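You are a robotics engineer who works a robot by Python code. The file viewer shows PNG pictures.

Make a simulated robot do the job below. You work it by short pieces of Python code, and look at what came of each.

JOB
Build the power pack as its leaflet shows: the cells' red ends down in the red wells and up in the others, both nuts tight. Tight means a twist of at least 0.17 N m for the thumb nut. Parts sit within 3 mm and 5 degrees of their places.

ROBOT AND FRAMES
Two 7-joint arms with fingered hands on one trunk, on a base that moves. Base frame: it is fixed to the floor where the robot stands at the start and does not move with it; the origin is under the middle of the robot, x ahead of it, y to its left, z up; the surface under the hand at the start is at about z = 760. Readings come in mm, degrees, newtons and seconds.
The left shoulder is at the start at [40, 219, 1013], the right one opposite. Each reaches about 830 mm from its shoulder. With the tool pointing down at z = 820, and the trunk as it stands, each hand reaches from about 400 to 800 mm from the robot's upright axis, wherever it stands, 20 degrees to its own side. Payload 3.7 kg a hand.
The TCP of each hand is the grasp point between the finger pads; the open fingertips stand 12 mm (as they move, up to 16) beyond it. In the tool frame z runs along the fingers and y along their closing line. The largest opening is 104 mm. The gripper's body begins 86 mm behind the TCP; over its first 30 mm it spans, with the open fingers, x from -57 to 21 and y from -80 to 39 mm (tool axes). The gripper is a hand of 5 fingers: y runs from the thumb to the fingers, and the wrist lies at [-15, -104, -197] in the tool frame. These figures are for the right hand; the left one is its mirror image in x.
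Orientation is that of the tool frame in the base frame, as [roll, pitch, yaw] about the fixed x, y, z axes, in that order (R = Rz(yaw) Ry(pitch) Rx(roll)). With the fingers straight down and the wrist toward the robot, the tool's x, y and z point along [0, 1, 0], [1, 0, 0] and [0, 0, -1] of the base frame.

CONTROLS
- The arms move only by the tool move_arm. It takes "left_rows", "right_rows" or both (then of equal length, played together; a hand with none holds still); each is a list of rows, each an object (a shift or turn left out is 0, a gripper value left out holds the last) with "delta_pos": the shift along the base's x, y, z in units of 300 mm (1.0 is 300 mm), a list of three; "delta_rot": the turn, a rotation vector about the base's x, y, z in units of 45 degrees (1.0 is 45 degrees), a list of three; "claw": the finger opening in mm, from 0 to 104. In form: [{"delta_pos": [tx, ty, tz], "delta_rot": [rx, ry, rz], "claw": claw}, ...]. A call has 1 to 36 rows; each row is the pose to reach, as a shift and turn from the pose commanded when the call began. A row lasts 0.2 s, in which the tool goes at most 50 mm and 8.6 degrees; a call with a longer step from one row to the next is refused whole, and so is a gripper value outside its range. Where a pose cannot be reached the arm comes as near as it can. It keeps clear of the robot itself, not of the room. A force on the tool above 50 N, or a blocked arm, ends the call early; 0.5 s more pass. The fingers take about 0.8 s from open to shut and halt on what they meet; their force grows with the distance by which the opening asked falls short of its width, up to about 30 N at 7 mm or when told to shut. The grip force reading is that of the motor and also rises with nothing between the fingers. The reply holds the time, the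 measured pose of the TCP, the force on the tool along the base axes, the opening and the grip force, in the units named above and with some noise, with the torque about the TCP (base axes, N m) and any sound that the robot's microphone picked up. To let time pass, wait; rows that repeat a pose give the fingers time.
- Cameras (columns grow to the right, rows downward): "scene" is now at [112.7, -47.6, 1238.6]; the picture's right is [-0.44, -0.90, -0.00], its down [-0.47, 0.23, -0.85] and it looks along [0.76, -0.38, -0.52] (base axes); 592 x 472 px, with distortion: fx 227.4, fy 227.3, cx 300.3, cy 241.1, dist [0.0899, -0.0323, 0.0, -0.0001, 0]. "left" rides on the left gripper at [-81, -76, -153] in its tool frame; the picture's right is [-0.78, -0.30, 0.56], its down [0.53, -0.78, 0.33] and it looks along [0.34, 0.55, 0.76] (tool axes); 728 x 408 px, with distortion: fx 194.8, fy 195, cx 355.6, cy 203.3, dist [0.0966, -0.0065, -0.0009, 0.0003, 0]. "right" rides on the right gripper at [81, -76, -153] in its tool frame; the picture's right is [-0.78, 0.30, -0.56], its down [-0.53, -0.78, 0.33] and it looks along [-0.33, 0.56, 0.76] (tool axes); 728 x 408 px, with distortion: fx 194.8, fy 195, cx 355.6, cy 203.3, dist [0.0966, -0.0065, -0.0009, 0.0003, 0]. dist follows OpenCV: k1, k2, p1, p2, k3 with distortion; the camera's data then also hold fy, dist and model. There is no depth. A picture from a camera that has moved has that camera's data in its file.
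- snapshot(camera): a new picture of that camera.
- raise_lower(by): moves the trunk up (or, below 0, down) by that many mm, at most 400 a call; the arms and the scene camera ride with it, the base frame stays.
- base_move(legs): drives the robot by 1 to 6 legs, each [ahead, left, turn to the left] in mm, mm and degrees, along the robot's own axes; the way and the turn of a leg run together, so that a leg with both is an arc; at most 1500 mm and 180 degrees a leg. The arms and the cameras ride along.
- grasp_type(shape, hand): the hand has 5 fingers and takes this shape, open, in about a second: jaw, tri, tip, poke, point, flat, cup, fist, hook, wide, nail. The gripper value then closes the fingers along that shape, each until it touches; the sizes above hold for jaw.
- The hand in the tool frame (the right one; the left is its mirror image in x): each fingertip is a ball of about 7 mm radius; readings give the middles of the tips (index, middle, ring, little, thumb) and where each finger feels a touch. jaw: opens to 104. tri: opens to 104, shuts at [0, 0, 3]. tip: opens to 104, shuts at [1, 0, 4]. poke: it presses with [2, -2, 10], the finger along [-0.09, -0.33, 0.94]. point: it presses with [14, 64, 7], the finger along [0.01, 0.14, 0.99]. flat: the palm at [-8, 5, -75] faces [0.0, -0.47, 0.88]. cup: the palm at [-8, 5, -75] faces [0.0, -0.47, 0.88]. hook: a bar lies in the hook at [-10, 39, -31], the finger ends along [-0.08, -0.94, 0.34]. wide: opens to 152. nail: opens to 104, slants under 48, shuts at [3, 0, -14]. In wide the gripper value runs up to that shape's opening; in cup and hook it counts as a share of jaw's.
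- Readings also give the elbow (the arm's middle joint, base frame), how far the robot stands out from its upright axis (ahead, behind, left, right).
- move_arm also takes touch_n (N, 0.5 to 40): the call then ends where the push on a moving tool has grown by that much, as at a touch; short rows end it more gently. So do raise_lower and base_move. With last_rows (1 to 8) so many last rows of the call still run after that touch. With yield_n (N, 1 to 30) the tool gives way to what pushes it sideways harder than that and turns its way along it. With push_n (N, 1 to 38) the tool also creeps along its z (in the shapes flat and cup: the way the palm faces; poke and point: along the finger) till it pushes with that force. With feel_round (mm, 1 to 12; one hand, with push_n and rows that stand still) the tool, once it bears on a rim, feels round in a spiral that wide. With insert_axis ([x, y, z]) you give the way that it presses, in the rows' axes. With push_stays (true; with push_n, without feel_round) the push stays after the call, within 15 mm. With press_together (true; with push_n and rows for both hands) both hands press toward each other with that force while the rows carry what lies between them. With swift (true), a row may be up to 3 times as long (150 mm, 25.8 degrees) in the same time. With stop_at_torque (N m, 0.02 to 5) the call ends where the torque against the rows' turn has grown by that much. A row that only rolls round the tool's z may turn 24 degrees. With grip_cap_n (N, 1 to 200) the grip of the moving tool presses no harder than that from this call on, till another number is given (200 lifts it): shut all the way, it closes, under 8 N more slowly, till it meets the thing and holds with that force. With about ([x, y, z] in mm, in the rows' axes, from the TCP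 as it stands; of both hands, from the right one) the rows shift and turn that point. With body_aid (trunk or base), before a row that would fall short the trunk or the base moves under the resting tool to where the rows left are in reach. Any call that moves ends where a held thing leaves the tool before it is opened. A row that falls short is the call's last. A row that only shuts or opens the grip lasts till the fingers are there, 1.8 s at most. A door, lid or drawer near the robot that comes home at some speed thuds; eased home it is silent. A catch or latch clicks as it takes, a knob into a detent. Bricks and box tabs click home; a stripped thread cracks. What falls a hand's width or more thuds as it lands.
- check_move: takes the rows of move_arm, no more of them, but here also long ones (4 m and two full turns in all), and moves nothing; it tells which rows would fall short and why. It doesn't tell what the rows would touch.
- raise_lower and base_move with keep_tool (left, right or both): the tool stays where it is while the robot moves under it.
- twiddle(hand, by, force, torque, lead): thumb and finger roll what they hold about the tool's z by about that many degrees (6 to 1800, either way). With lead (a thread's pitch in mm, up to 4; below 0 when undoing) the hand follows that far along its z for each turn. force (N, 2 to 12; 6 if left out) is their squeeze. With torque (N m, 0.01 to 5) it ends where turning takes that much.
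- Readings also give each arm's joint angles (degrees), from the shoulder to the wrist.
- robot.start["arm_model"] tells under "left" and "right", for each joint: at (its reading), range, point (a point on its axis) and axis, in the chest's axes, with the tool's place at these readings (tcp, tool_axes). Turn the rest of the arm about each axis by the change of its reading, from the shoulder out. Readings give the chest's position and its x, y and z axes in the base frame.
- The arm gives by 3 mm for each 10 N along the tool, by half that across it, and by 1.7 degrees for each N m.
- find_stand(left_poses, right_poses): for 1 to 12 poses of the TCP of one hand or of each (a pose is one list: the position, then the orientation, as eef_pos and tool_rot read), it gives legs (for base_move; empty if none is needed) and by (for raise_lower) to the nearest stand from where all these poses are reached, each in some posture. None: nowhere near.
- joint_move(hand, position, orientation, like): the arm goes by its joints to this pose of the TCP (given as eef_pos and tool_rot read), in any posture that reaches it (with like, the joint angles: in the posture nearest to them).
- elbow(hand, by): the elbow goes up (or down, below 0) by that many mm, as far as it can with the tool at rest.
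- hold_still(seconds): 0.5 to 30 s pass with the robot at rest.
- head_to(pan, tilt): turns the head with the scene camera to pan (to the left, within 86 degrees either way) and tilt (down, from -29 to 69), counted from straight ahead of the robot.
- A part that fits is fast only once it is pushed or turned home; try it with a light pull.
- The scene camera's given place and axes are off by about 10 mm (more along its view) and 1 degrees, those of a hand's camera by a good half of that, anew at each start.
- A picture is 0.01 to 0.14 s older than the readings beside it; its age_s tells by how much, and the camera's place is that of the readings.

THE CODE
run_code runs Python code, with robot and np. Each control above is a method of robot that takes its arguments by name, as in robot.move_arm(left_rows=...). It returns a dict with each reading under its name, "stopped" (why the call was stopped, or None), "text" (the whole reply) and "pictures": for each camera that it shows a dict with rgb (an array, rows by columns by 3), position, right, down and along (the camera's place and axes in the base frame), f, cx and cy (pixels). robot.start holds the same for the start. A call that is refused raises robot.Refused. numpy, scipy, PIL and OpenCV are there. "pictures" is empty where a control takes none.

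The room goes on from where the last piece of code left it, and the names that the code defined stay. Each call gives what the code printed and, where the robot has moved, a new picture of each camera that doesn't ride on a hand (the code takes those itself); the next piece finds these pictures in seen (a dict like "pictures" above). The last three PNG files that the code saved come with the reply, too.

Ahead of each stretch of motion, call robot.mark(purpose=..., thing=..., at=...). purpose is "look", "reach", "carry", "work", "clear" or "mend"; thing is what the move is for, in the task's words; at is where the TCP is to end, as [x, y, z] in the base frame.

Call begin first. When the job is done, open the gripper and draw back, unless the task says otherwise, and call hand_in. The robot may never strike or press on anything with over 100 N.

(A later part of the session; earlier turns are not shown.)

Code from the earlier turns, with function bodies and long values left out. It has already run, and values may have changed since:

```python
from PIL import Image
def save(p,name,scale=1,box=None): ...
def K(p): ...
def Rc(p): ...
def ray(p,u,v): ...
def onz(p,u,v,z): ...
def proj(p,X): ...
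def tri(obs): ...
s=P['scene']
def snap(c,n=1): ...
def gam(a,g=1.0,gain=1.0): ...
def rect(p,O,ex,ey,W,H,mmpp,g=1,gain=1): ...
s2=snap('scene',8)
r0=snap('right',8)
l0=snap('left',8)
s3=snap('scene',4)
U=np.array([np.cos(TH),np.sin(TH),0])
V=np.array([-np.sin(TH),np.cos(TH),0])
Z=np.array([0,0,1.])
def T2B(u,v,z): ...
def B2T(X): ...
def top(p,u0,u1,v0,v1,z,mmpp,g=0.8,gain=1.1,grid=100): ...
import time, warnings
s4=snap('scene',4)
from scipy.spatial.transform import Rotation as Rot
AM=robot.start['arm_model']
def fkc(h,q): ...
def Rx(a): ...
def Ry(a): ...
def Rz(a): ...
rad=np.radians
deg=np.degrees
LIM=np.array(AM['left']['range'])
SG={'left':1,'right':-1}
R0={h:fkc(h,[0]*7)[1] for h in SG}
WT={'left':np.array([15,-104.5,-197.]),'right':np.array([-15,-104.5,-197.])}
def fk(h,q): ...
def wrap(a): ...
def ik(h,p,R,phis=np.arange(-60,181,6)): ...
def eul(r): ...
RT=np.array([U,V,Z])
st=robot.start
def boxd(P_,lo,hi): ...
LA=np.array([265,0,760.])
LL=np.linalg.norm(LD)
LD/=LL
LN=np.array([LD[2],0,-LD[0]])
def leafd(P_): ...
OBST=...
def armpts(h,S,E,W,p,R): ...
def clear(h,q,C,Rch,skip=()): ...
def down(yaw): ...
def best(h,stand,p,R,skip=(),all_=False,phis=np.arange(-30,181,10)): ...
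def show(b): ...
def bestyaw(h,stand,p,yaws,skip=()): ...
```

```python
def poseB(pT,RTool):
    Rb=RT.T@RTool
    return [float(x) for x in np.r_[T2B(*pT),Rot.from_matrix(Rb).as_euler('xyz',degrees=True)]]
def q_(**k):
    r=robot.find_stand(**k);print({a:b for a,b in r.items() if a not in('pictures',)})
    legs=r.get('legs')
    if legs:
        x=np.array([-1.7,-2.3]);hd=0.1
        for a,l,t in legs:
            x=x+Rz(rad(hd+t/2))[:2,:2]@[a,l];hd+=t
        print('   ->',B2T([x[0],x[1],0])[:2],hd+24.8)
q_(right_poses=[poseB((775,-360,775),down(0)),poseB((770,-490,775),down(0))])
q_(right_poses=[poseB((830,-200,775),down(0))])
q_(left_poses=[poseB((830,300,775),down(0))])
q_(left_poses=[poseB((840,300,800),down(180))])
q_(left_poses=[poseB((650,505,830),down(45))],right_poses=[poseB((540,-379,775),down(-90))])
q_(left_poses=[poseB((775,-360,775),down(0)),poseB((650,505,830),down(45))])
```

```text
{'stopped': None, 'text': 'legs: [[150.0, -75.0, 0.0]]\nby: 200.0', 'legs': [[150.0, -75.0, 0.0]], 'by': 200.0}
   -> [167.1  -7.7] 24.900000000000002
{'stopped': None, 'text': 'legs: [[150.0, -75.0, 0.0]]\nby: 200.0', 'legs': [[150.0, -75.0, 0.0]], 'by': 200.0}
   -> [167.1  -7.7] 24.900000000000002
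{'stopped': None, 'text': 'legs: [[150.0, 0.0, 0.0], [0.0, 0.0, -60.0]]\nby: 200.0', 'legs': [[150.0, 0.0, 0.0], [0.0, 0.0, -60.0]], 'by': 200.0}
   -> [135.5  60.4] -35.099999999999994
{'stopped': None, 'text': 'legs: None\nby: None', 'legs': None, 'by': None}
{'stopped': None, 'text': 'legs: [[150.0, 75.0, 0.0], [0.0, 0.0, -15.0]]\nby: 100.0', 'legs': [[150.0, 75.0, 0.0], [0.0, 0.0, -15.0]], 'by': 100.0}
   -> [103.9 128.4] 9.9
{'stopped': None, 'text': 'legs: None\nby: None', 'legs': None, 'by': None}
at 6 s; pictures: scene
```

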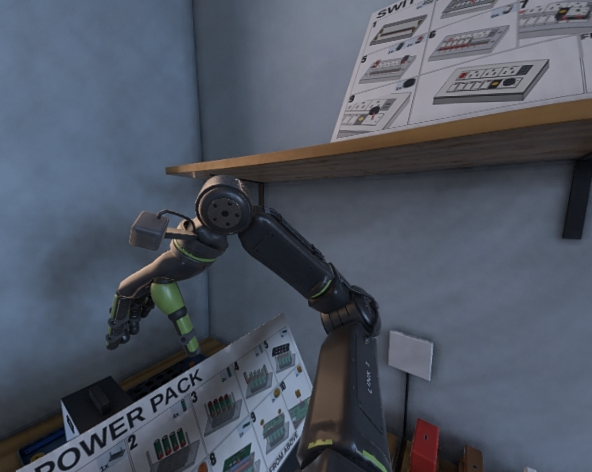

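```python
def q_(**k):
    r=robot.find_stand(**k)
    legs=r.get('legs')
    if legs is not None:
        x=np.array([-1.7,-2.3]);hd=0.1
        for a,l,t in legs:
            x=x+Rz(rad(hd+t/2))[:2,:2]@[a,l];hd+=t
        return (B2T([x[0],x[1],0])[:2].round().tolist(),round(hd+24.8),r['by'])
for u in (800,900,950,1000,1100,1200):
    print(u,q_(left_poses=[poseB((u,400,800),down(0))],right_poses=[poseB((u,0,800),down(0))]),q_(left_poses=[poseB((u,300,1000),down(0))]),q_(right_poses=[poseB((u,-200,1000),down(0))]))
print(q_(left_poses=[poseB((650,505,830),down(0))],right_poses=[poseB((775,-360,775),down(0))]))
print(q_(right_poses=[poseB((650,505,830),down(45)),poseB((775,-360,775),down(0))]))
```

```text
800 ([172.0, 160.0], 10, 200.0) ([167.0, -8.0], -5, 200.0) ([67.0, 29.0], 40, 100.0)
900 None ([135.0, 60.0], -35, 200.0) ([167.0, -8.0], 25, 200.0)
950 None ([135.0, 60.0], -35, 200.0) ([167.0, -8.0], 25, 200.0)
1000 None ([459.0, 789.0], -65, 200.0) None
1100 None None None
1200 None None None
([167.0, -8.0], 10, 200.0)
None
at 6 s; pictures: scene
```

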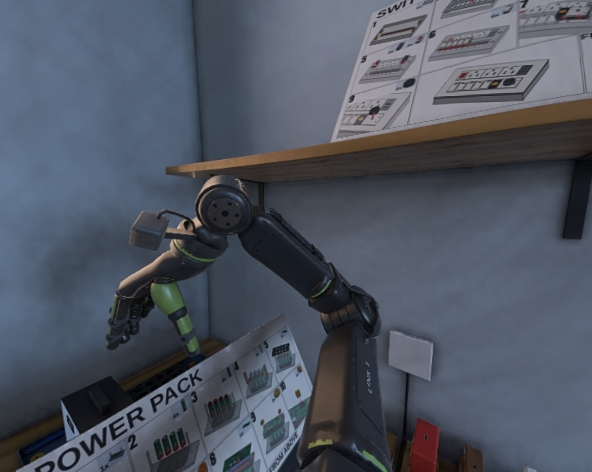

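```python
def band(h,stand,p,R,skip=(),mn=20):
    o=best(h,stand,p,R,skip,all_=True,phis=np.arange(0,181,5))
    ok=[x for x in o if x[0][0]>=mn and x[3]>4]
    if not ok: return '(none %s)'%(show(best(h,stand,p,R,skip)))
    return '[%d..%d c%d]'%(min(x[1] for x in ok),max(x[1] for x in ok),max(x[0][0] for x in ok))
for stand in [(150,0,0,1230),(150,0,10,1230),(150,0,25,1230),(150,80,10,1230),(150,80,25,1230),(150,160,10,1230),(150,160,25,1230),(150,80,10,1160),(150,250,10,1230),(150,80,45,1230)]:
    print(stand)
    print('  cells R -90',[band('right',stand,(535,v,775),down(-90),('cover','handle')) for v in (-133,-240,-379)],'+90',[band('right',stand,(535,v,775),down(90),('cover','handle')) for v in (-133,-240,-379)])
    print('  plate',band('right',stand,(775,-360,770),down(0)),'pcb',band('right',stand,(680,-370,770),down(15)),'corner',band('right',stand,(770,-490,770),down(-20)),'rt',band('right',stand,(600,-480,770),down(-45)))
    print('  base L',[band('left',stand,(650,505,830),down(y)) for y in (-45,0,45,135)],'base R',[band('right',stand,(635,460,860),down(y)) for y in (0,45,90)])
```

```text
(150, 0, 0, 1230)
  cells R -90 ['[95..130 c49]', '[105..130 c49]', '[125..130 c28]'] +90 ['[110..130 c51]', '[120..130 c34]', '[140..140 c23]']
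  plate [105..140 c21] pcb [120..135 c38] corner [115..145 c45] rt (none  -2le9/130/13)
  base L ['[0..140 c96]', '[0..130 c106]', '[25..130 c109]', '[0..140 c90]'] base R ['(none    ---   )', '(none    ---   )', '(none    ---   )']
(150, 0, 10, 1230)
  cells R -90 ['[90..130 c49]', '[95..125 c55]', '[120..130 c34]'] +90 ['[105..130 c51]', '[120..130 c39]', '[135..135 c23]']
  plate [105..140 c21] pcb [120..135 c38] corner [105..145 c60] rt (none   0le9/130/20)
  base L ['[0..145 c96]', '[0..135 c106]', '[0..135 c109]', '(none    ---   )'] base R ['(none    ---   )', '(none    ---   )', '(none    ---   )']
(150, 0, 25, 1230)
  cells R -90 ['[85..125 c49]', '[95..125 c64]', '[120..130 c35]'] +90 ['[105..130 c51]', '[120..130 c40]', '[145..175 c47]']
  plate [100..140 c21] pcb [115..135 c38] corner [105..150 c60] rt [145..170 c34]
  base L ['(none    ---   )', '[0..140 c106]', '[0..140 c109]', '(none    ---   )'] base R ['(none    ---   )', '(none    ---   )', '(none    ---   )']
(150, 80, 10, 1230)
  cells R -90 ['[95..130 c49]', '[110..130 c47]', '(none  16le9/130/10)'] +90 ['[115..130 c45]', '[130..135 c31]', '[145..145 c24]']
  plate [105..145 c21] pcb [125..140 c38] corner (none    ---   ) rt (none   2le9/140/ 3)
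  base L ['[0..140 c96]', '[15..130 c106]', '[25..130 c109]', '[0..140 c90]'] base R ['(none    ---   )', '(none    ---   )', '(none    ---   )']
(150, 80, 25, 1230)
  cells R -90 ['[90..125 c49]', '[110..130 c52]', '[140..160 c39]'] +90 ['[115..130 c47]', '[140..170 c47]', '[160..165 c48]']
  plate [105..145 c21] pcb [120..145 c38] corner [110..165 c60] rt [155..170 c34]
  base L ['[0..140 c96]', '[0..135 c106]', '[0..135 c109]', '(none    ---   )'] base R ['(none    ---   )', '[30..130 c116]', '(none    ---   )']
(150, 160, 10, 1230)
  cells R -90 ['[105..130 c49]', '[125..130 c29]', '(none   3le9/130/20)'] +90 ['[125..135 c35]', '[135..140 c26]', '(none  15le8/160/13)']
  plate [140..160 c21] pcb [130..150 c38] corner (none    ---   ) rt (none   2le9/150/ 0)
  base L ['[0..135 c96]', '[30..130 c106]', '[30..130 c109]', '[0..140 c90]'] base R ['(none    ---   )', '[45..110 c116]', '(none    ---   )']
(150, 160, 25, 1230)
  cells R -90 ['[105..130 c49]', '[125..130 c29]', '[145..175 c48]'] +90 ['[140..165 c51]', '[145..175 c51]', '[150..180 c38]']
  plate [110..165 c21] pcb [125..160 c38] corner (none    ---   ) rt [165..175 c30]
  base L ['[0..140 c96]', '[0..135 c106]', '[0..135 c109]', '(none    ---   )'] base R ['[20..135 c110]', '[0..140 c116]', '[0..140 c129]']
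(150, 80, 10, 1160)
  cells R -90 ['[100..125 c49]', '[115..120 c32]', '[140..175 c49]'] +90 ['[120..120 c20]', '[135..175 c49]', '[150..165 c38]']
  plate [120..135 c21] pcb (none  38co16/160/ 1) corner [135..145 c33] rt [165..170 c27]
  base L ['[25..130 c96]', '[50..125 c106]', '[50..130 c109]', '[80..140 c90]'] base R ['(none    ---   )', '(none    ---   )', '(none    ---   )']
(150, 250, 10, 1230)
  cells R -90 ['[125..130 c33]', '(none  10le9/130/12)', '(none   5le9/140/ 6)'] +90 ['[135..135 c22]', '[145..150 c25]', '(none    ---   )']
  plate (none    ---   ) pcb (none    ---   ) corner (none    ---   ) rt (none  -3le8/170/ 7)
  base L ['[15..135 c96]', '[35..130 c106]', '[30..135 c109]', '[65..135 c90]'] base R ['[20..125 c110]', '[0..140 c116]', '[0..140 c129]']
(150, 80, 45, 1230)
  cells R -90 ['[95..135 c49]', '[150..165 c65]', '[165..180 c51]'] +90 ['[155..180 c51]', '[175..180 c46]', '(none   5le8/120/ 6)']
  plate [105..180 c21] pcb [120..120 c21] corner [100..180 c60] rt (none  -8le9/130/ 3)
  base L ['(none    ---   )', '(none    ---   )', '[25..135 c109]', '(none    ---   )'] base R ['[0..140 c110]', '[0..135 c116]', '[0..135 c129]']
at 6 s; pictures: none, as the robot has not moved
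```

```python
r=robot.check_move(right_rows=[{'delta_pos':[0.9,0,-0.9]}]);print({k:v for k,v in r.items() if k!='pictures'})
for stand in [(150,0,-25,1230),(150,0,-45,1230),(150,-40,-45,1230),(150,0,-60,1230),(120,0,-60,1180),(150,-40,-25,1230),(150,-40,0,1230),(150,0,-75,1230)]:
    print(stand)
    print('  cells L -90',[band('left',stand,(535,v,775),down(-90),('cover','handle')) for v in (-133,-240,-379)])
    print('  plate',[band('left',stand,(775,-360,770),down(y)) for y in (0,-90)],'pcb',[band('left',stand,(680,-370,770),down(y)) for y in (15,-75)],'corner',band('left',stand,(770,-490,770),down(-60)),'rt',band('left',stand,(600,-480,770),down(-70)))
    print('  base L',[band('left',stand,(650,505,830),down(y)) for y in (-45,0,45,90,135)])
```

```text
{'stopped': None, 'text': 'every row is in reach\nright fingertips at the last pose, as now bent (base frame): [[625.0, -374.0, 817.0], [626.0, -391.0, 816.0], [626.0, -408.0, 820.0], [624.0, -423.0, 839.0], [508.0, -380.0, 818.0]]', 'every row is in reach': '', 'right fingertips at the last pose, as now bent (base frame)': [[625.0, -374.0, 817.0], [626.0, -391.0, 816.0], [626.0, -408.0, 820.0], [624.0, -423.0, 839.0], [508.0, -380.0, 818.0]]}
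(150, 0, -25, 1230)
  cells L -90 ['[45..130 c47]', '[35..135 c51]', '[50..125 c51]']
  plate ['(none    ---   )', '(none    ---   )'] pcb ['(none    ---   )', '(none    ---   )'] corner (none    ---   ) rt (none    ---   )
  base L ['[0..180 c96]', '[25..180 c106]', '[35..170 c109]', '[30..175 c120]', '[0..135 c90]']
(150, 0, -45, 1230)
  cells L -90 ['[45..125 c47]', '[45..130 c51]', '[20..135 c51]']
  plate ['(none    ---   )', '(none    ---   )'] pcb ['(none    ---   )', '(none  15co13/ 90/40)'] corner (none    ---   ) rt (none    ---   )
  base L ['[0..135 c96]', '[20..180 c106]', '[35..170 c109]', '[30..180 c120]', '[0..180 c90]']
(150, -40, -45, 1230)
  cells L -90 ['[45..125 c47]', '[45..130 c51]', '[35..135 c51]']
  plate ['[0..140 c37]', '(none    ---   )'] pcb ['[50..135 c59]', '(none  15co13/ 90/49)'] corner (none    ---   ) rt [50..135 c60]
  base L ['[0..120 c96]', '[0..145 c106]', '[30..180 c109]', '[25..180 c120]', '[0..180 c90]']
(150, 0, -60, 1230)
  cells L -90 ['[45..130 c47]', '[45..130 c51]', '[35..135 c51]']
  plate ['[15..140 c37]', '(none  16co14/130/23)'] pcb ['[40..135 c59]', '(none  15co13/ 90/65)'] corner (none    ---   ) rt [35..135 c60]
  base L ['[0..130 c96]', '[0..75 c106]', '[30..75 c109]', '[25..180 c120]', '[0..145 c90]']
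(120, 0, -60, 1180)
  cells L -90 ['[65..120 c47]', '[55..125 c51]', '[45..130 c51]']
  plate ['[35..140 c37]', '(none  16co14/130/20)'] pcb ['[60..135 c59]', '(none  15co13/ 80/67)'] corner (none    ---   ) rt [55..135 c60]
  base L ['[0..135 c96]', '[30..150 c106]', '[45..180 c109]', '[45..180 c120]', '[0..180 c90]']
(150, -40, -25, 1230)
  cells L -90 ['[45..130 c47]', '[40..130 c51]', '[30..135 c51]']
  plate ['(none    ---   )', '(none    ---   )'] pcb ['(none    ---   )', '(none    ---   )'] corner (none    ---   ) rt (none    ---   )
  base L ['[0..155 c96]', '[0..180 c106]', '[30..170 c109]', '[20..180 c120]', '[0..135 c90]']
(150, -40, 0, 1230)
  cells L -90 ['[35..130 c47]', '[5..130 c51]', '(none    ---   )']
  plate ['(none    ---   )', '(none    ---   )'] pcb ['(none    ---   )', '(none    ---   )'] corner (none    ---   ) rt (none    ---   )
  base L ['[0..150 c96]', '[0..135 c106]', '[0..130 c109]', '[0..135 c120]', '(none    ---   )']
(150, 0, -75, 1230)
  cells L -90 ['[40..145 c47]', '[45..130 c51]', '[35..130 c51]']
  plate ['[25..140 c37]', '(none  16co14/ 60/50)'] pcb ['[35..135 c59]', '(none  15co13/ 90/62)'] corner [0..150 c60] rt [35..135 c60]
  base L ['(none    ---   )', '[15..65 c106]', '[5..70 c109]', '[0..70 c120]', '[0..135 c90]']
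at 6 s; pictures: scene
```

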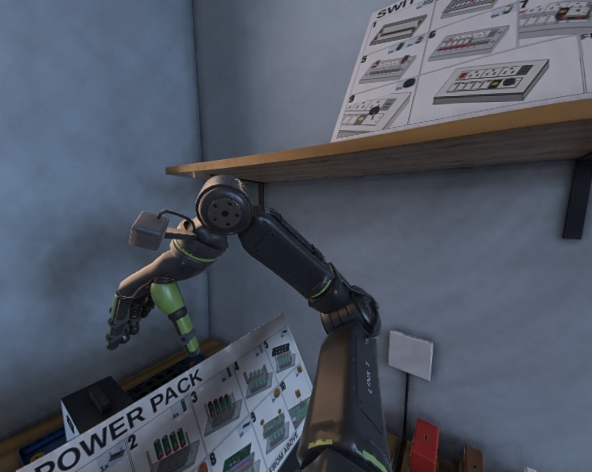

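```python
S_={'r':robot.start};CMD={};CLAW={'left':104.,'right':104.}
def meas(h,r=None):
    r=r or S_['r'];return RT@np.array(r[h+'_eef_pos']),RT@eul(r[h+'_tool_rot'])
def sync(*hs):
    for h in hs or SG: CMD[h]=meas(h)
def chest(r=None):
    r=r or S_['r'];return RT@np.array(r['chest position']),RT@np.array(r['chest axes']).T
def swivel(h,q):
    p,R,S,E,W=fk(h,q);n=(W-S)/np.linalg.norm(W-S);dn=np.array([0,0,-1.])+n*n[2];dn/=np.linalg.norm(dn);out=SG[h]*np.cross(n,dn)
    return deg(np.arctan2((E-S)@out,(E-S)@dn))
def rep(hs=('left','right'),r=None):
    r=r or S_['r'];C,Rch=chest(r)
    if r.get('stopped'): print('STOPPED:',r['stopped'])
    extra=[l for l in r['text'].split('\n') if not any(l.startswith(k) for k in ('time_s','left_eef','right_eef','left_tool','right_tool','left_force:','right_force:','left_ft','right_ft','left_width','right_width','left_grasp','right_grasp','left_shape','right_shape','left_fingertips','right_fingertips','left_joint','right_joint','left_elbow','right_elbow','trunk travel','robot x','stands out','chest','head pan'))]
    print('t',r['time_s'],'chest',C,'hd %.1f'%deg(np.arctan2(Rch[1,0],Rch[0,0])),extra)
    for h in hs:
        p,R=meas(h,r);q=r[h+'_joint angles'];c=clear(h,q,C,Rch)
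        e=Rot.from_matrix(R@CMD[h][1].T).as_rotvec(degrees=True)
        print(' ',h,p,'err',p-CMD[h][0],e,'F',RT@np.array(r[h+'_force']),'w',r[h+'_width'],'g',r[h+'_grasp_force'],'| q',np.round(q).astype(int).tolist(),'phi %.0f clr %.0f %s%d'%((swivel(h,q),)+c))
def do(fn,**k):
    r=getattr(robot,fn)(**k);S_['r']=r;return r
def mark(purpose,thing,pT): robot.mark(purpose=purpose,thing=thing,at=[round(float(x),1) for x in T2B(*pT)])
def WP(p,R=None,claw=None,v=0.9,b=1.2): return dict(p=None if p is None else np.array(p,float),R=R,claw=claw,v=v,b=b)
def seglen(a,b): return max(np.linalg.norm(a[:3]-b[:3])/50,2*deg(np.arccos(min(1,abs(a[3:7]@b[3:7])/np.linalg.norm(a[3:7])/np.linalg.norm(b[3:7]))))/8.6,abs(a[7]-b[7])/40,1e-6)
def dense(h,wps,start=None):
    p,R=start or CMD[h];c=CLAW[h];X=[np.r_[p,Rot.from_matrix(R).as_quat(),c]];vs=[];bs=[0]
    for w in wps:
        p=p if w['p'] is None else w['p'];R=R if w['R'] is None else w['R'];c=c if w['claw'] is None else w['claw']
        q=Rot.from_matrix(R).as_quat();q=q if q@X[-1][3:7]>=0 else -q
        X.append(np.r_[p,q,c]);vs.append(w['v']);bs.append(w['b'])
    bs[-1]=0;L=[seglen(X[i],X[i+1]) for i in range(len(X)-1)]
    for i in range(1,len(X)-1): bs[i]=min(bs[i],L[i-1]*(0.5 if i>1 else 0.8),L[i]*(0.5 if i<len(X)-2 else 0.8))
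    def lerp(a,b,t):
        x=a+(b-a)*t;w=np.arccos(np.clip(a[3:7]@b[3:7],-1,1))
        if w>1e-4: x[3:7]=(np.sin((1-t)*w)*a[3:7]+np.sin(t*w)*b[3:7])/np.sin(w)
        return x
    D=[X[0]];VV=[vs[0]]
    for i in range(len(L)):
        t0=bs[i]/L[i];t1=1-bs[i+1]/L[i]
        for t in np.linspace(t0,t1,max(6,int(L[i]*20)))[1:]: D.append(lerp(X[i],X[i+1],t));VV.append(vs[i])
        if i<len(L)-1 and bs[i+1]>0:
            a=lerp(X[i],X[i+1],t1);b=lerp(X[i+1],X[i+2],bs[i+1]/L[i+1])
            for t in np.linspace(0,1,25)[1:]:
                x=(1-t)**2*a+2*t*(1-t)*X[i+1]+t*t*b;x[3:7]/=np.linalg.norm(x[3:7]);D.append(x);VV.append(max(vs[i],vs[i+1]))
    D=np.array(D);ds=np.array([seglen(D[i],D[i+1]) for i in range(len(D)-1)]);v=np.array(VV,float);v[0]=v[-1]=0.05;acc=0.4
    for i in range(1,len(v)): v[i]=min(v[i],np.sqrt(v[i-1]**2+2*acc*ds[i-1]))
    for i in range(len(v)-2,-1,-1): v[i]=min(v[i],np.sqrt(v[i+1]**2+2*acc*ds[i]))
    return D,np.r_[0,np.cumsum(ds/((v[1:]+v[:-1])/2))]
def plan(left=None,right=None,n=None,delay={},stretch=True):
    W_={h:w for h,w in (('left',left),('right',right)) if w};DD={h:dense(h,w) for h,w in W_.items()}
    N=n or int(np.ceil(max(DD[h][1][-1]+delay.get(h,0) for h in DD)));out={}
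    for h,(D,t) in DD.items():
        d0=delay.get(h,0);M=N-d0 if stretch else min(N-d0,np.ceil(t[-1]))
        tt=np.clip((np.arange(1,N+1)-d0)/M,0,1)*t[-1]
        X=np.array([np.interp(tt,t,D[:,k]) for k in range(8)]).T
        out[h]=[(x[:3],Rot.from_quat(x[3:7]).as_matrix(),x[7]) for x in X]
    return out
def torows(h,ps):
    p0,R0_=CMD[h];rows=[]
    for p,R,c in ps:
        row={'delta_pos':(RT.T@(p-p0)/300).tolist(),'delta_rot':(RT.T@Rot.from_matrix(R@R0_.T).as_rotvec(degrees=True)/45).tolist()}
        if c is not None and (abs(c-CLAW[h])>1e-6 or any('claw' in r_ for r_ in rows)): row['claw']=float(np.clip(c,0,104))
        rows.append(row)
    return rows
def run(pl,quiet=False,**k):
    N=len(next(iter(pl.values())));nc=int(np.ceil(N/36));sz=int(np.ceil(N/nc))
    for i in range(0,N,sz):
        part={h:ps[i:i+sz] for h,ps in pl.items()}
        r=do('move_arm',**{h+'_rows':torows(h,ps) for h,ps in part.items()},**k)
        for h,ps in part.items():
            CMD[h]=ps[-1][:2]
            if ps[-1][2] is not None: CLAW[h]=float(ps[-1][2])
        if r['stopped'] or any(x in k for x in('push_n','yield_n')):
            sync(*pl.keys())
        if r['stopped']: break
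    if not quiet: rep(tuple(pl.keys()))
    return r
def chk(pl):
    print(len(next(iter(pl.values()))),'rows;',robot.check_move(**{h+'_rows':torows(h,ps[:36]) for h,ps in pl.items()})['text'].split('\n')[0][:600])
sync()
mark('reach','first cell',CMD['right'][0])
r=do('raise_lower',by=215,keep_tool='both');rep()
```

```text
t 9.6 chest [   2.9   -0.3 1226. ] hd 24.8 []
  left [ 421.9  184.8 1024.8] err [ 0.4  0.2 -2. ] [0.  0.1 0.1] F [-0.   0.3 -0.4] w 103.4 g 0.0 | q [86, 18, -87, 111, 50, -94, 90] phi 86 clr 195 leaf16
  right [ 430.3 -221.1 1088.3] err [ 0.5 -0.2 -0.5] [0.  0.1 0. ] F [ 0.3 -0.5 -0.2] w 103.7 g 0.0 | q [0, 52, 46, 142, 72, -114, 22] phi 35 clr 63 shelf12
at 10 s; pictures: scene
```

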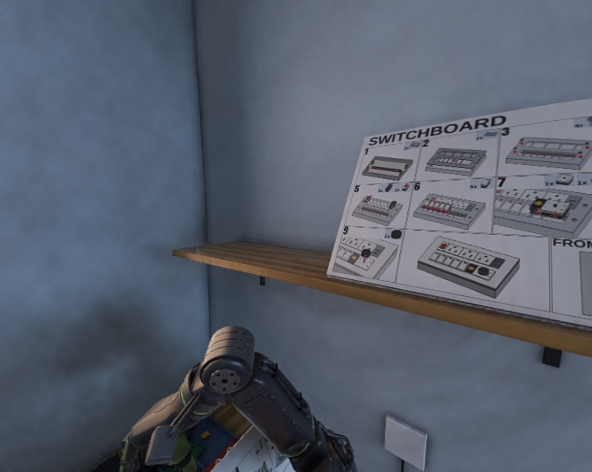

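```python
sync()
mark('reach','first cell',(540,-70,1130))
do('head_to',pan=-22,tilt=52)
r=do('grasp_type',shape='tri',hand='right');print(r['right_fingertips'],r['right_width'])
r=do('grasp_type',shape='tip',hand='left');print(r['left_fingertips'],r['left_width'])
pl=plan(left=[WP((480,330,1080),down(10),40)],right=[WP((500,-160,1130),down(-30),60),WP((540,-70,1130),down(-90),28)])
chk(pl)
C,Rch=chest()
for h in pl:
    for p,R,c in pl[h][::3]+pl[h][-1:]:
        print(h,p,band(h,(C[0],C[1],24.8,C[2]),p,R))
```

```text
[[7.5, 58.1, 3.1], [-9.0, 58.4, 3.8], [-24.3, -8.5, -53.1], [-36.5, -7.9, -57.2], [-0.3, -60.3, 2.5]] 101.9
[[-1.4, 58.6, 2.7], [8.9, -2.4, -46.2], [24.9, -6.4, -53.4], [36.5, -7.7, -56.7], [-0.4, -59.5, 2.0]] 98.2
17 rows; every row is in reach
left [ 422.6  186.7 1025.5] [55..160 c196]
left [ 429.4  203.5 1031.9] [50..155 c203]
left [ 443.   237.6 1044.9] [40..150 c216]
left [ 458.9  277.2 1059.9] [20..145 c231]
left [ 472.5  311.3 1072.9] [0..140 c244]
left [ 479.2  328.1 1079.3] [0..140 c251]
left [ 480.  330. 1080.] [0..140 c252]
right [ 433.  -218.7 1089.9] (none  65sh12/ 50/ 2)
right [ 459.4 -195.6 1105.7] (none  82sh9/ 60/ 2)
right [ 488.7 -169.9 1123.2] [85..85 c24]
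right [ 509.4 -138.9 1130. ] (none   6sh5/140/ 1)
right [ 524.7 -104.3 1130. ] [125..130 c37]
right [ 538.6  -73.2 1130. ] [125..135 c94]
right [ 540.  -70. 1130.] [125..135 c99]
at 13 s; pictures: scene
```

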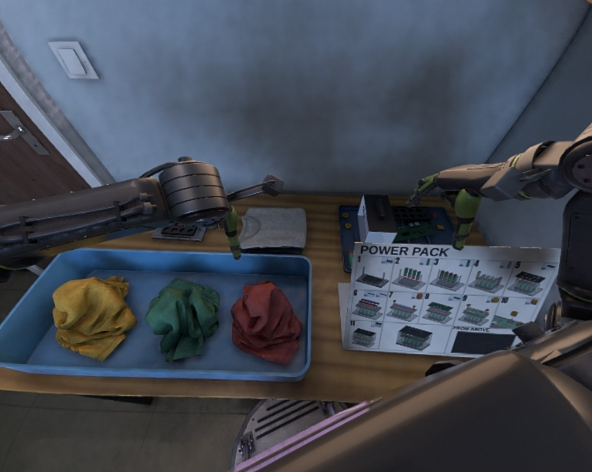

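```python
def jac(h,q):
    p,R,*_=fk(h,q);J=np.zeros((6,7))
    for i in range(7):
        d=np.array(q,float);d[i]+=0.01;p2,R2,*_=fk(h,d)
        J[:3,i]=(p2-p)/0.01;J[3:,i]=Rot.from_matrix(R2@R.T).as_rotvec(degrees=True)/0.01
    return p,R,J
def track(h,q,poses,Wt=np.ones(7)):
    q=np.array(q,float);out=[]
    for pt,Rt in poses:
        for it in range(6):
            p,R,J=jac(h,q);e=np.r_[pt-p,Rot.from_matrix(Rt@R.T).as_rotvec(degrees=True)]
            if np.abs(e).max()<0.05: break
            w=1/Wt.copy()
            for k in range(3):
                Jw=J*w;dq=w*(J.T@np.linalg.solve(Jw@J.T+1e-4*np.eye(6),e))
                bad=((q+dq<LIM[:,0]+1)&(dq<0))|((q+dq>LIM[:,1]-1)&(dq>0))
                if not bad.any(): break
                w[bad]=1e-6
            q=np.clip(q+dq*min(1,8/np.abs(dq).max()),LIM[:,0],LIM[:,1])
        out.append(q.copy())
    return out
for h in SG:
    q0=st[h+'_joint angles'];p,R,*_=fk(h,q0)
    o=track(h,q0,[(p-[0,0,z],R) for z in np.linspace(0,214,30)])
    print(h,o[-1],swivel(h,o[-1]),S_['r'][h+'_joint angles'])
sc=snap('scene',6);save({'rgb':gam(sc['rgb'],0.75,1.1)},'a.png',6,(330,180,570,360))
rr_=snap('right',6);Image.fromarray(top(rr_,440,880,-640,-60,768,0.5,0.7,1.3,50)).save('b.png')
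save({'rgb':gam(sc['rgb'],0.75,1.1)},'c.png',5,(180,340,460,472))
```

```text
left [ 86.4  18.3 -86.7 110.6  50.5 -93.9  89.9] 85.9458714122082 [86.5, 18.2, -86.8, 110.7, 50.6, -94.0, 90.1]
right [  -1.5   52.8   46.   141.6   72.3 -112.4   22.4] 36.28859993726767 [-0.2, 51.9, 45.8, 141.6, 72.0, -113.7, 21.9]
at 13 s; pictures: a.png, b.png, c.png
```

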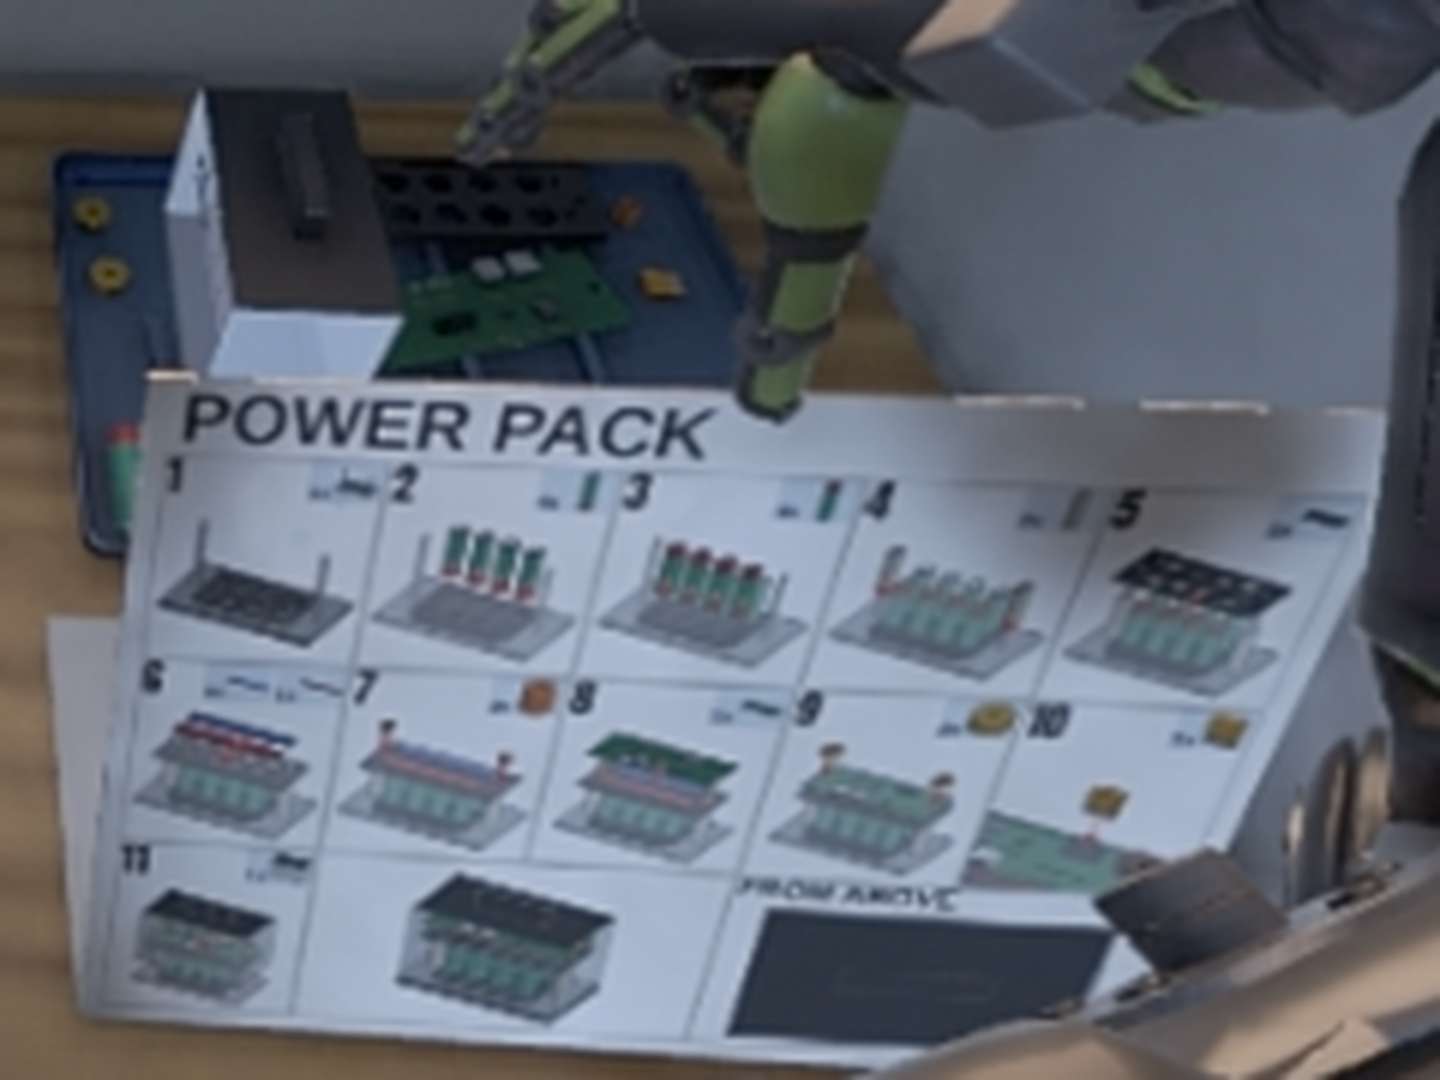

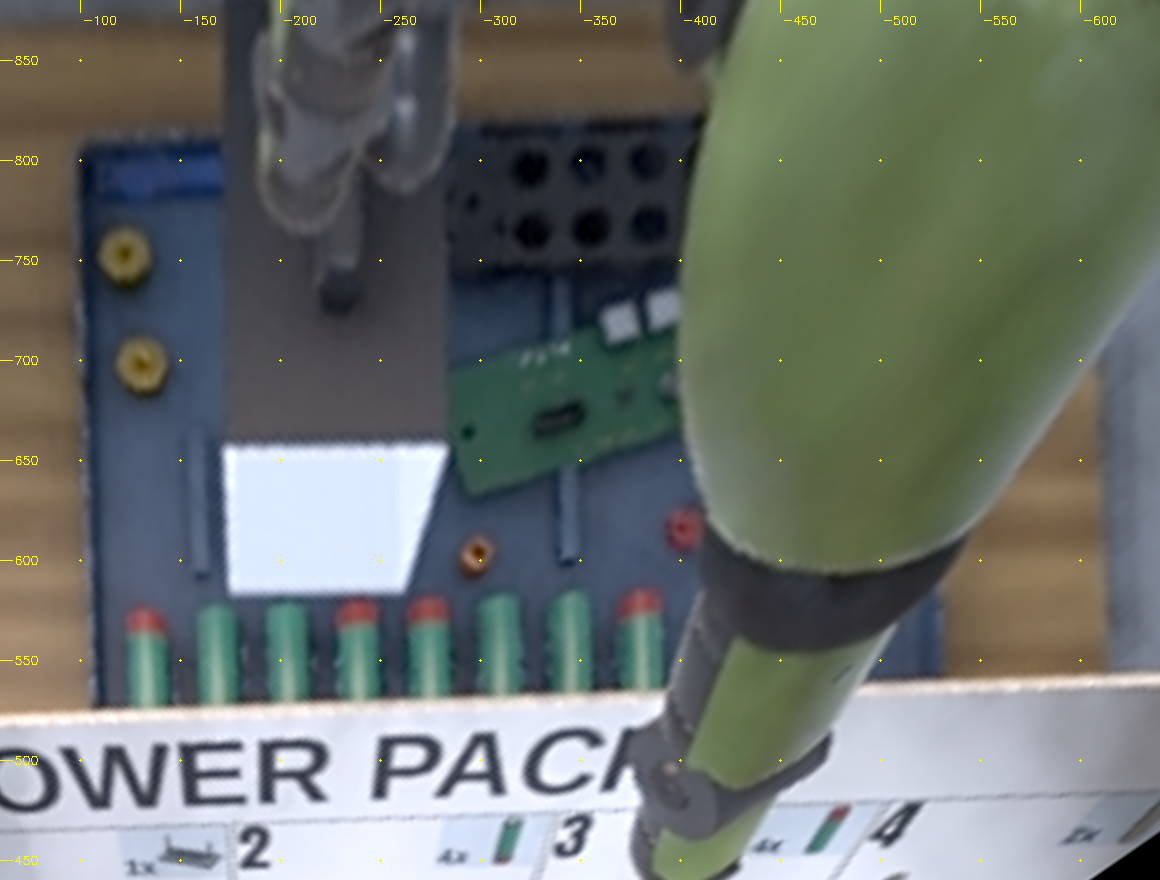

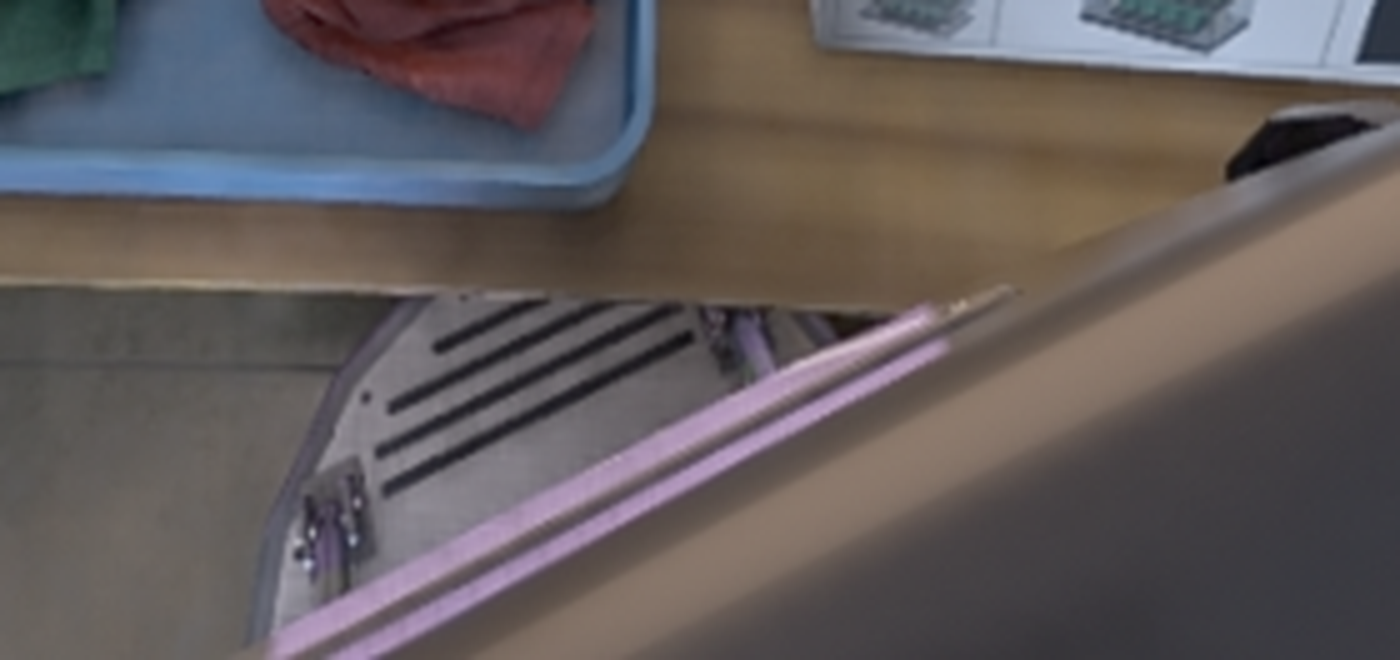

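```python
def sim(h,ps,q=None,stand=None,skip=(),verbose=False):
    if stand is None: C,Rch=chest()
    else: C=np.array([stand[0],stand[1],stand[3]],float);Rch=Rz(rad(stand[2]))
    q=S_['r'][h+'_joint angles'] if q is None else q
    poses=[(Rch.T@(x[0]-C),Rch.T@x[1]) for x in ps];qs=track(h,q,poses)
    cs=[clear(h,a,C,Rch,skip) for a in qs];ms=[min((a-LIM[:,0]).min(),(LIM[:,1]-a).min()) for a in qs]
    er=[np.linalg.norm(fk(h,a)[0]-x[0])+Rot.from_matrix(fk(h,a)[1]@x[1].T).magnitude()*57 for a,x in zip(qs,poses)]
    if verbose:
        for i in range(0,len(qs),verbose): print('   ',i,ps[i][0],np.round(qs[i]).astype(int),'phi %.0f'%swivel(h,qs[i]),'%.0f %s%d'%cs[i],'err %.1f'%er[i])
    i=int(np.argmin([c[0] for c in cs]));j=int(np.argmin(ms))
    dq=np.abs(np.diff(np.array([q]+qs),axis=0)).max()
    print(' sim',h,len(ps),'rows: clr %.0f %s%d'%cs[i],'@%d'%i,'lim %.0f@%d'%(ms[j],j),'err %.1f dq %.0f'%(max(er),dq),'end',np.round(qs[-1]).astype(int).tolist(),'phi %.0f'%swivel(h,qs[-1]))
    return qs[-1]
def pathfrom(h,start,wps):
    old=CMD[h];CMD[h]=start
    try: return plan(**{h:wps})[h]
    finally: CMD[h]=old
def qat(h,stand,p,R,phi):
    o=best(h,stand,p,R,all_=True,phis=[phi]);return max(o,key=lambda x:x[3])[2] if o else None
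Rpick=Ry(rad(8))@down(-90)   # leaning toward the wall
print(Rpick[:,2]*100)
def upright(yaw): return Rz(rad(yaw))@Ry(rad(-90))@down(-90)
print(upright(0))
for stand in [(150,0,15,1226),(150,0,25,1226),(150,-30,15,1226)]:
  for v,phi in ((-168,115),(-379,122)):
    p=np.array([540,v,775.]);q=qat('right',stand,p,Rpick,phi);print(stand,v,np.round(q))
    for H,yw in (((690,0,1040),20),((640,60,1000),45)):
        ps=pathfrom('right',(p,Rpick),[WP(p+[0,0,140]),WP((600,v*0.3,980),Rz(rad(yw*.5))@Ry(rad(-35))@down(-90)),WP(H,upright(yw))])
        sim('right',ps,q,stand,('cover','handle'))
```

```text
[-13.9   0.  -99. ]
[[ 0.  0.  1.]
 [ 0. -1.  0.]
 [ 1.  0. -0.]]
(150, 0, 15, 1226) -168 [  79.   33. -127.  100. -103.   88.   -3.]
 sim right 18 rows: clr 51 shelf5 @4 lim 1@17 err 3.8 dq 6 end [102, 2, -144, 112, -144, 114, 66] phi 138
 sim right 19 rows: clr 21 leaf11 @15 lim 1@18 err 8.7 dq 12 end [95, 0, -145, 116, -162, 114, 63] phi 134
(150, 0, 15, 1226) -379 [  76.   68. -125.  104. -123.   82.  -25.]
 sim right 19 rows: clr 50 leaf9 @0 lim 1@18 err 3.1 dq 10 end [102, 1, -145, 112, -143, 114, 67] phi 139
 sim right 19 rows: clr 4 leaf12 @14 lim 1@12 err 11.0 dq 15 end [95, 2, -143, 117, -162, 113, 60] phi 131
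(150, 0, 25, 1226) -168 [  77.   46. -126.  108. -106.   87.    2.]
 sim right 18 rows: clr 61 shelf5 @4 lim 0@17 err 11.6 dq 7 end [105, 15, -144, 122, -139, 115, 69] phi 134
 sim right 19 rows: clr 28 leaf12 @14 lim 0@17 err 16.7 dq 9 end [96, 14, -142, 126, -159, 115, 61] phi 128
(150, 0, 25, 1226) -379 [  38.   83.  -89.  110. -129.   83.  -25.]
 sim right 19 rows: clr 44 shelf5 @3 lim 0@18 err 9.4 dq 30 end [105, 12, -146, 121, -137, 115, 72] phi 137
 sim right 19 rows: clr 14 leaf12 @13 lim 0@18 err 16.8 dq 33 end [96, 14, -142, 126, -159, 115, 61] phi 127
(150, -30, 15, 1226) -168 [  80.   28. -127.   97.  -99.   87.   -2.]
 sim right 18 rows: clr 49 shelf5 @4 lim 1@17 err 1.2 dq 6 end [102, -5, -146, 106, -139, 113, 67] phi 142
 sim right 19 rows: clr 19 leaf11 @15 lim 1@18 err 9.4 dq 8 end [93, -1, -140, 111, -162, 114, 57] phi 128
(150, -30, 15, 1226) -379 [  78.   63. -128.  106. -120.   83.  -21.]
 sim right 19 rows: clr 49 rwall5 @3 lim 1@18 err 0.9 dq 10 end [102, -5, -146, 106, -139, 113, 68] phi 142
 sim right 19 rows: clr 4 leaf12 @14 lim 1@18 err 7.7 dq 13 end [93, -2, -141, 111, -163, 114, 58] phi 129
at 13 s; pictures: none, as the robot has not moved
```

```python
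def hoR(g,yaw=0): return Rz(rad(yaw))@Rx(rad(g))@down(0)
print(hoR(45))
for stand in [(150,0,15,1226),(150,40,15,1226),(150,40,25,1226),(150,0,15,1170)]:
  for v,phi in ((-168,115),(-379,125)):
    p=np.array([540,v,775.]);q=qat('right',stand,p,Rpick,phi)
    if q is None: print(stand,v,'none');continue
    print(stand,v,np.round(q))
    for H,g,yw in (((620,60,1010),45,0),((620,80,1030),60,-20)):
        ps=pathfrom('right',(p,Rpick),[WP(p+[0,0,140]),WP((590,v*0.4,970),Rz(rad(-45))@Rx(rad(g*.3))@down(0)),WP(H,hoR(g,yw))])
        sim('right',ps,q,stand,('cover','handle'))
```

```text
[[ 0.   1.   0. ]
 [ 0.7  0.   0.7]
 [ 0.7  0.  -0.7]]
(150, 0, 15, 1226) -168 [  79.   33. -127.  100. -103.   88.   -3.]
 sim right 18 rows: clr 13 shelf5 @13 lim 2@16 err 0.0 dq 8 end [96, 49, -117, 128, -162, 47, -35] phi 105
 sim right 18 rows: clr 32 shelf5 @11 lim 3@17 err 9.8 dq 8 end [104, 33, -123, 131, -161, 74, 1] phi 113
(150, 0, 15, 1226) -379 [  80.   67. -131.  104.   58.  -80.  156.]
 sim right 19 rows: clr 32 shelf5 @11 lim 4@11 err 0.0 dq 8 end [94, 50, -114, 128, 19, -48, 142] phi 103
 sim right 18 rows: clr 37 shelf5 @10 lim 1@15 err 0.0 dq 7 end [85, 41, -110, 132, 2, -76, 171] phi 98
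(150, 40, 15, 1226) -168 [  78.   40. -126.  103. -108.   88.   -6.]
 sim right 18 rows: clr 23 shelf5 @12 lim 1@17 err 0.0 dq 9 end [99, 57, -121, 130, -163, 42, -37] phi 106
 sim right 18 rows: clr 35 shelf5 @11 lim 3@12 err 13.5 dq 9 end [97, 47, -114, 135, -158, 70, -15] phi 103
(150, 40, 15, 1226) -379 [  77.   73. -127.  102.   55.  -79.  149.]
 sim right 19 rows: clr 44 leaf9 @0 lim 2@11 err 0.0 dq 8 end [90, 60, -110, 130, 21, -44, 135] phi 100
 sim right 18 rows: clr 44 leaf9 @0 lim 0@13 err 3.7 dq 10 end [86, 50, -113, 136, -1, -71, 171] phi 100
(150, 40, 25, 1226) -168 [  74.   54. -124.  110. -111.   89.   -1.]
 sim right 18 rows: clr 59 shelf5 @10 lim 0@13 err 6.6 dq 10 end [83, 75, -104, 138, -162, 47, -47] phi 98
 sim right 18 rows: clr 60 shelf5 @8 lim 0@11 err 21.4 dq 7 end [88, 63, -100, 141, -149, 74, -26] phi 94
(150, 40, 25, 1226) -379 [  -2.   86.  -49.  107. -130.   79.  -31.]
 sim right 19 rows: clr -44 shelf5 @4 lim 0@13 err 12.5 dq 16 end [35, 72, -51, 138, -155, 53, -64] phi 83
 sim right 18 rows: clr -47 shelf5 @4 lim 0@11 err 32.8 dq 13 end [33, 65, -41, 140, -144, 68, -48] phi 73
(150, 0, 15, 1170) -168 [  88.   36. -127.  108.  -98.   91.   -2.]
 sim right 18 rows: clr 34 shelf5 @11 lim 8@12 err 0.0 dq 9 end [106, 50, -115, 130, -149, 48, -40] phi 105
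 sim right 18 rows: clr 40 shelf5 @10 lim 5@13 err 5.0 dq 9 end [107, 37, -117, 135, -158, 74, -4] phi 110
(150, 0, 15, 1170) -379 [ 101.   69. -146.  112.   63.  -83.  155.]
 sim right 19 rows: clr 19 shelf5 @11 lim 1@0 err 0.0 dq 8 end [110, 49, -120, 130, 30, -46, 143] phi 108
 sim right 18 rows: clr 10 shelf5 @11 lim 1@0 err 3.2 dq 9 end [95, 41, -109, 136, 13, -76, 170] phi 101
at 13 s; pictures: none, as the robot has not moved
```

```python
def rv(M):
    c=min(1,max(-1,(M[0,0]+M[1,1]+M[2,2]-1)/2));a=np.arccos(c);w=np.array([M[2,1]-M[1,2],M[0,2]-M[2,0],M[1,0]-M[0,1]])/2
    return w*(a/np.sin(a) if 1e-6<a<3.1 else 1)*57.29578
def jac(h,q):
    g=SG[h];q=rad(q);S=np.array([39.5,g*219.2,0.5])
    R1=Ry(-q[0]);R2=R1@Rx(g*q[1]);R3=R2@Rz(g*q[2]);E=S+R3@[20,0,-317.];R4=R3@Ry(-q[3]);W=E+R4@[-20,0,-293.]
    R5=R4@Rz(g*q[4]);R6=R5@Ry(-q[5]);R=R6@Rz(g*q[6])@R0[h];p=W-R@WT[h]
    A=np.array([-R1[:,1],g*R1[:,0],g*R2[:,2],-R3[:,1],g*R4[:,2],-R5[:,1],g*R6[:,2]]);D=p-np.array([S,S,S,E,W,W,W])
    return p,R,np.vstack([np.array([A[:,1]*D[:,2]-A[:,2]*D[:,1],A[:,2]*D[:,0]-A[:,0]*D[:,2],A[:,0]*D[:,1]-A[:,1]*D[:,0]])*(np.pi/180),A.T])
def track(h,q,poses):
    q=np.array(q,float);out=[]
    for pt,Rt in poses:
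        for it in range(10):
            p,R,J=jac(h,q);e=np.r_[pt-p,rv(Rt@R.T)]
            if np.abs(e).max()<0.1: break
            w=np.ones(7)
            for k in range(3):
                Jw=J*w;dq=w*(J.T@np.linalg.solve(Jw@J.T+1e-4*np.eye(6),e))
                bad=((q+dq<LIM[:,0]+1)&(dq<0))|((q+dq>LIM[:,1]-1)&(dq>0))
                if not (bad&(w>0.5)).any(): break
                w[bad]=1e-6
            q=np.clip(q+dq*min(1,6/np.abs(dq).max()),LIM[:,0],LIM[:,1])
        out.append(q.copy())
    return out
from scipy.spatial.transform import Slerp
def lin(keys,n):
    t=np.linspace(0,len(keys)-1,n);sl=Slerp(np.arange(len(keys)),Rot.from_matrix([k[1] for k in keys]))(t).as_matrix()
    Pp=np.array([np.interp(t,np.arange(len(keys)),[k[0][i] for k in keys]) for i in range(3)]).T
    return list(zip(Pp,sl))
def margins(h,stand,q,ps,skip=()):
    C=np.array([stand[0],stand[1],stand[3]],float);Rch=Rz(rad(stand[2]))
    poses=[(Rch.T@(x[0]-C),Rch.T@x[1]) for x in ps];qs=track(h,q,poses)
    c=min(clear(h,a,C,Rch,skip)[0] for a in qs);A=np.array(qs);m=min((A-LIM[:,0]).min(),(LIM[:,1]-A).min())
    er=np.linalg.norm(fk(h,qs[-1])[0]-poses[-1][0])
    return c,m-er,qs[-1]
def evalH(x,pr=False):
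    u0,v0,hd,z0,tilt,roll,hu,hv,hz,g,yw,phi=x;stand=(u0,v0,hd,z0);C=np.array([u0,v0,z0]);Rch=Rz(rad(hd))
    RH=hoR(g,yw);H=np.array([hu,hv,hz]);Rp=Ry(rad(tilt))@Rx(rad(roll))@down(-90)
    sol=ik('right',Rch.T@(H-C),Rch.T@RH,[phi])
    if not sol: return -100
    bestv=-100
    for _,q,m0 in sol:
        val=1e9;info=[]
        for v in (-133,-240,-379):
            p=np.array([540,v,775.]);ps=lin([(H,RH),(np.array([575,v*.7+hv*.3,930]),Rz(rad(25))@Rp),(p+[0,0,100],Rp),(p,Rp)],16)
            c,m,qe=margins('right',stand,q,ps,('cover','handle'));val=min(val,c,m*3);info.append((round(c),round(m),np.round(qe).astype(int).tolist()))
            if val<bestv: break
        if pr: print(np.round(q),info)
        bestv=max(bestv,val)
    W=np.array([650,505,830])+down(30)@WT['left'];S=C+Rch@[39.5,219,0];d=np.linalg.norm(W-S)
    return min(bestv,(580-d)*2)
lo=np.array([40,-30,-15,1120,0,-5,560,-100,930,0,-60,80]);hi=np.array([160,200,35,1230,10,10,760,200,1120,70,30,150])
rng=np.random.default_rng(0);t0=time.time();pop=[]
while time.time()-t0<25:
    x=lo+(hi-lo)*rng.random(12);pop.append((evalH(x),x))
pop.sort(key=lambda a:-a[0]);pop=pop[:12]
while time.time()-t0<55:
    i=rng.integers(len(pop));x=np.clip(pop[i][1]+(hi-lo)*0.08*rng.standard_normal(12),lo,hi);f=evalH(x)
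    if f>pop[i][0]: pop[i]=(f,x)
pop.sort(key=lambda a:-a[0])
for f,x in pop[:6]: print(round(f),np.round(x));evalH(x,True)
```

```text
34 [ 126.  200.   29. 1200.    6.    6.  686.   22.  930.   19.   25.  112.]
[ 26.  99. -51. 109.  99. -24.  16.] [(44, 11, [19, 87, -64, 114, 56, -82, 156]), (46, 14, [23, 98, -78, 106, 59, -63, 145]), (45, 21, [26, 100, -92, 84, 72, -42, 123])]
[  26.   99.  -51.  109.  -81.   24. -164.] [(44, 8, [19, 87, -64, 114, -124, 82, -24])]
31 [ 160.   -8.   -3. 1153.    8.   -2.  643.  136.  959.   29.   17.  107.]
[  99.    8. -106.   92.   65.  -38.   91.] [(54, 2, [89, 5, -125, 90, 90, -95, 170]), (57, 7, [92, 21, -129, 100, 82, -92, 165]), (32, 12, [95, 42, -135, 103, 70, -87, 151])]
[  99.    8. -106.   92. -115.   38.  -89.] [(54, 10, [89, 5, -125, 90, -90, 95, -10]), (57, 13, [92, 21, -129, 100, -98, 92, -15]), (32, 12, [95, 42, -135, 103, -110, 87, -29])]
31 [ 112.   12.   10. 1202.    6.   -2.  586.  -17.  942.   28.  -29.  110.]
[  99.   36. -121.  128.   34.  -79.  155.] [(38, 1, [80, 23, -121, 90, 79, -95, 170]), (38, 8, [83, 39, -127, 98, 72, -89, 164]), (31, 12, [88, 57, -135, 97, 63, -80, 151])]
[  99.   36. -121.  128. -146.   79.  -25.] [(38, 11, [80, 23, -121, 90, -101, 95, -10]), (38, 14, [83, 39, -127, 98, -108, 89, -16]), (31, 12, [88, 57, -135, 97, -117, 80, -29])]
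26 [ 160.  -18.   14. 1174.    3.    0.  697.  -11. 1090.   49.    6.   97.]
[ 109.   60. -107.  115.   73.  -31.   92.] [(27, -2, [83, 29, -119, 102, 85, -94, 172]), (-1, 2, [56, 52, -90, 116, 56, -112, 170]), (35, 9, [91, 70, -135, 117, 56, -87, 162])]
[ 109.   60. -107.  115. -107.   31.  -88.] [(27, 11, [85, 26, -124, 106, -98, 94, 7]), (36, 10, [86, 45, -128, 116, -109, 92, 0]), (35, 9, [91, 70, -135, 117, -124, 87, -18])]
25 [ 139.   42.    1. 1193.    7.   -4.  627.  200. 1037.   37.  -42.  116.]
[ 107.   -9. -107.   93.   58.  -86.  163.] [(56, 3, [83, 15, -126, 90, 81, -94, 168]), (50, 9, [87, 31, -131, 97, 73, -89, 162]), (25, 9, [91, 48, -138, 96, 64, -80, 148])]
[ 107.   -9. -107.   93. -122.   86.  -17.] [(56, 11, [83, 15, -126, 90, -99, 94, -12]), (50, 14, [87, 31, -131, 97, -107, 89, -18]), (25, 9, [91, 48, -138, 96, -116, 80, -32])]
23 [ 100.  -25.   10. 1206.    1.    2.  740.  133. 1061.   35.  -60.  114.]
[ 101.  -11. -110.   53.   63.  -85.  149.] [(14, 1, [68, 24, -103, 88, 64, -103, 170]), (42, 2, [82, 37, -124, 98, 70, -88, 170]), (23, 12, [86, 56, -132, 100, 61, -79, 157])]
[ 101.  -11. -110.   53. -117.   85.  -31.] [(48, 12, [79, 21, -119, 88, -104, 92, -6]), (42, 12, [82, 37, -124, 98, -110, 88, -10]), (23, 12, [86, 56, -132, 100, -119, 79, -23])]
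at 13 s; pictures: none, as the robot has not moved
```

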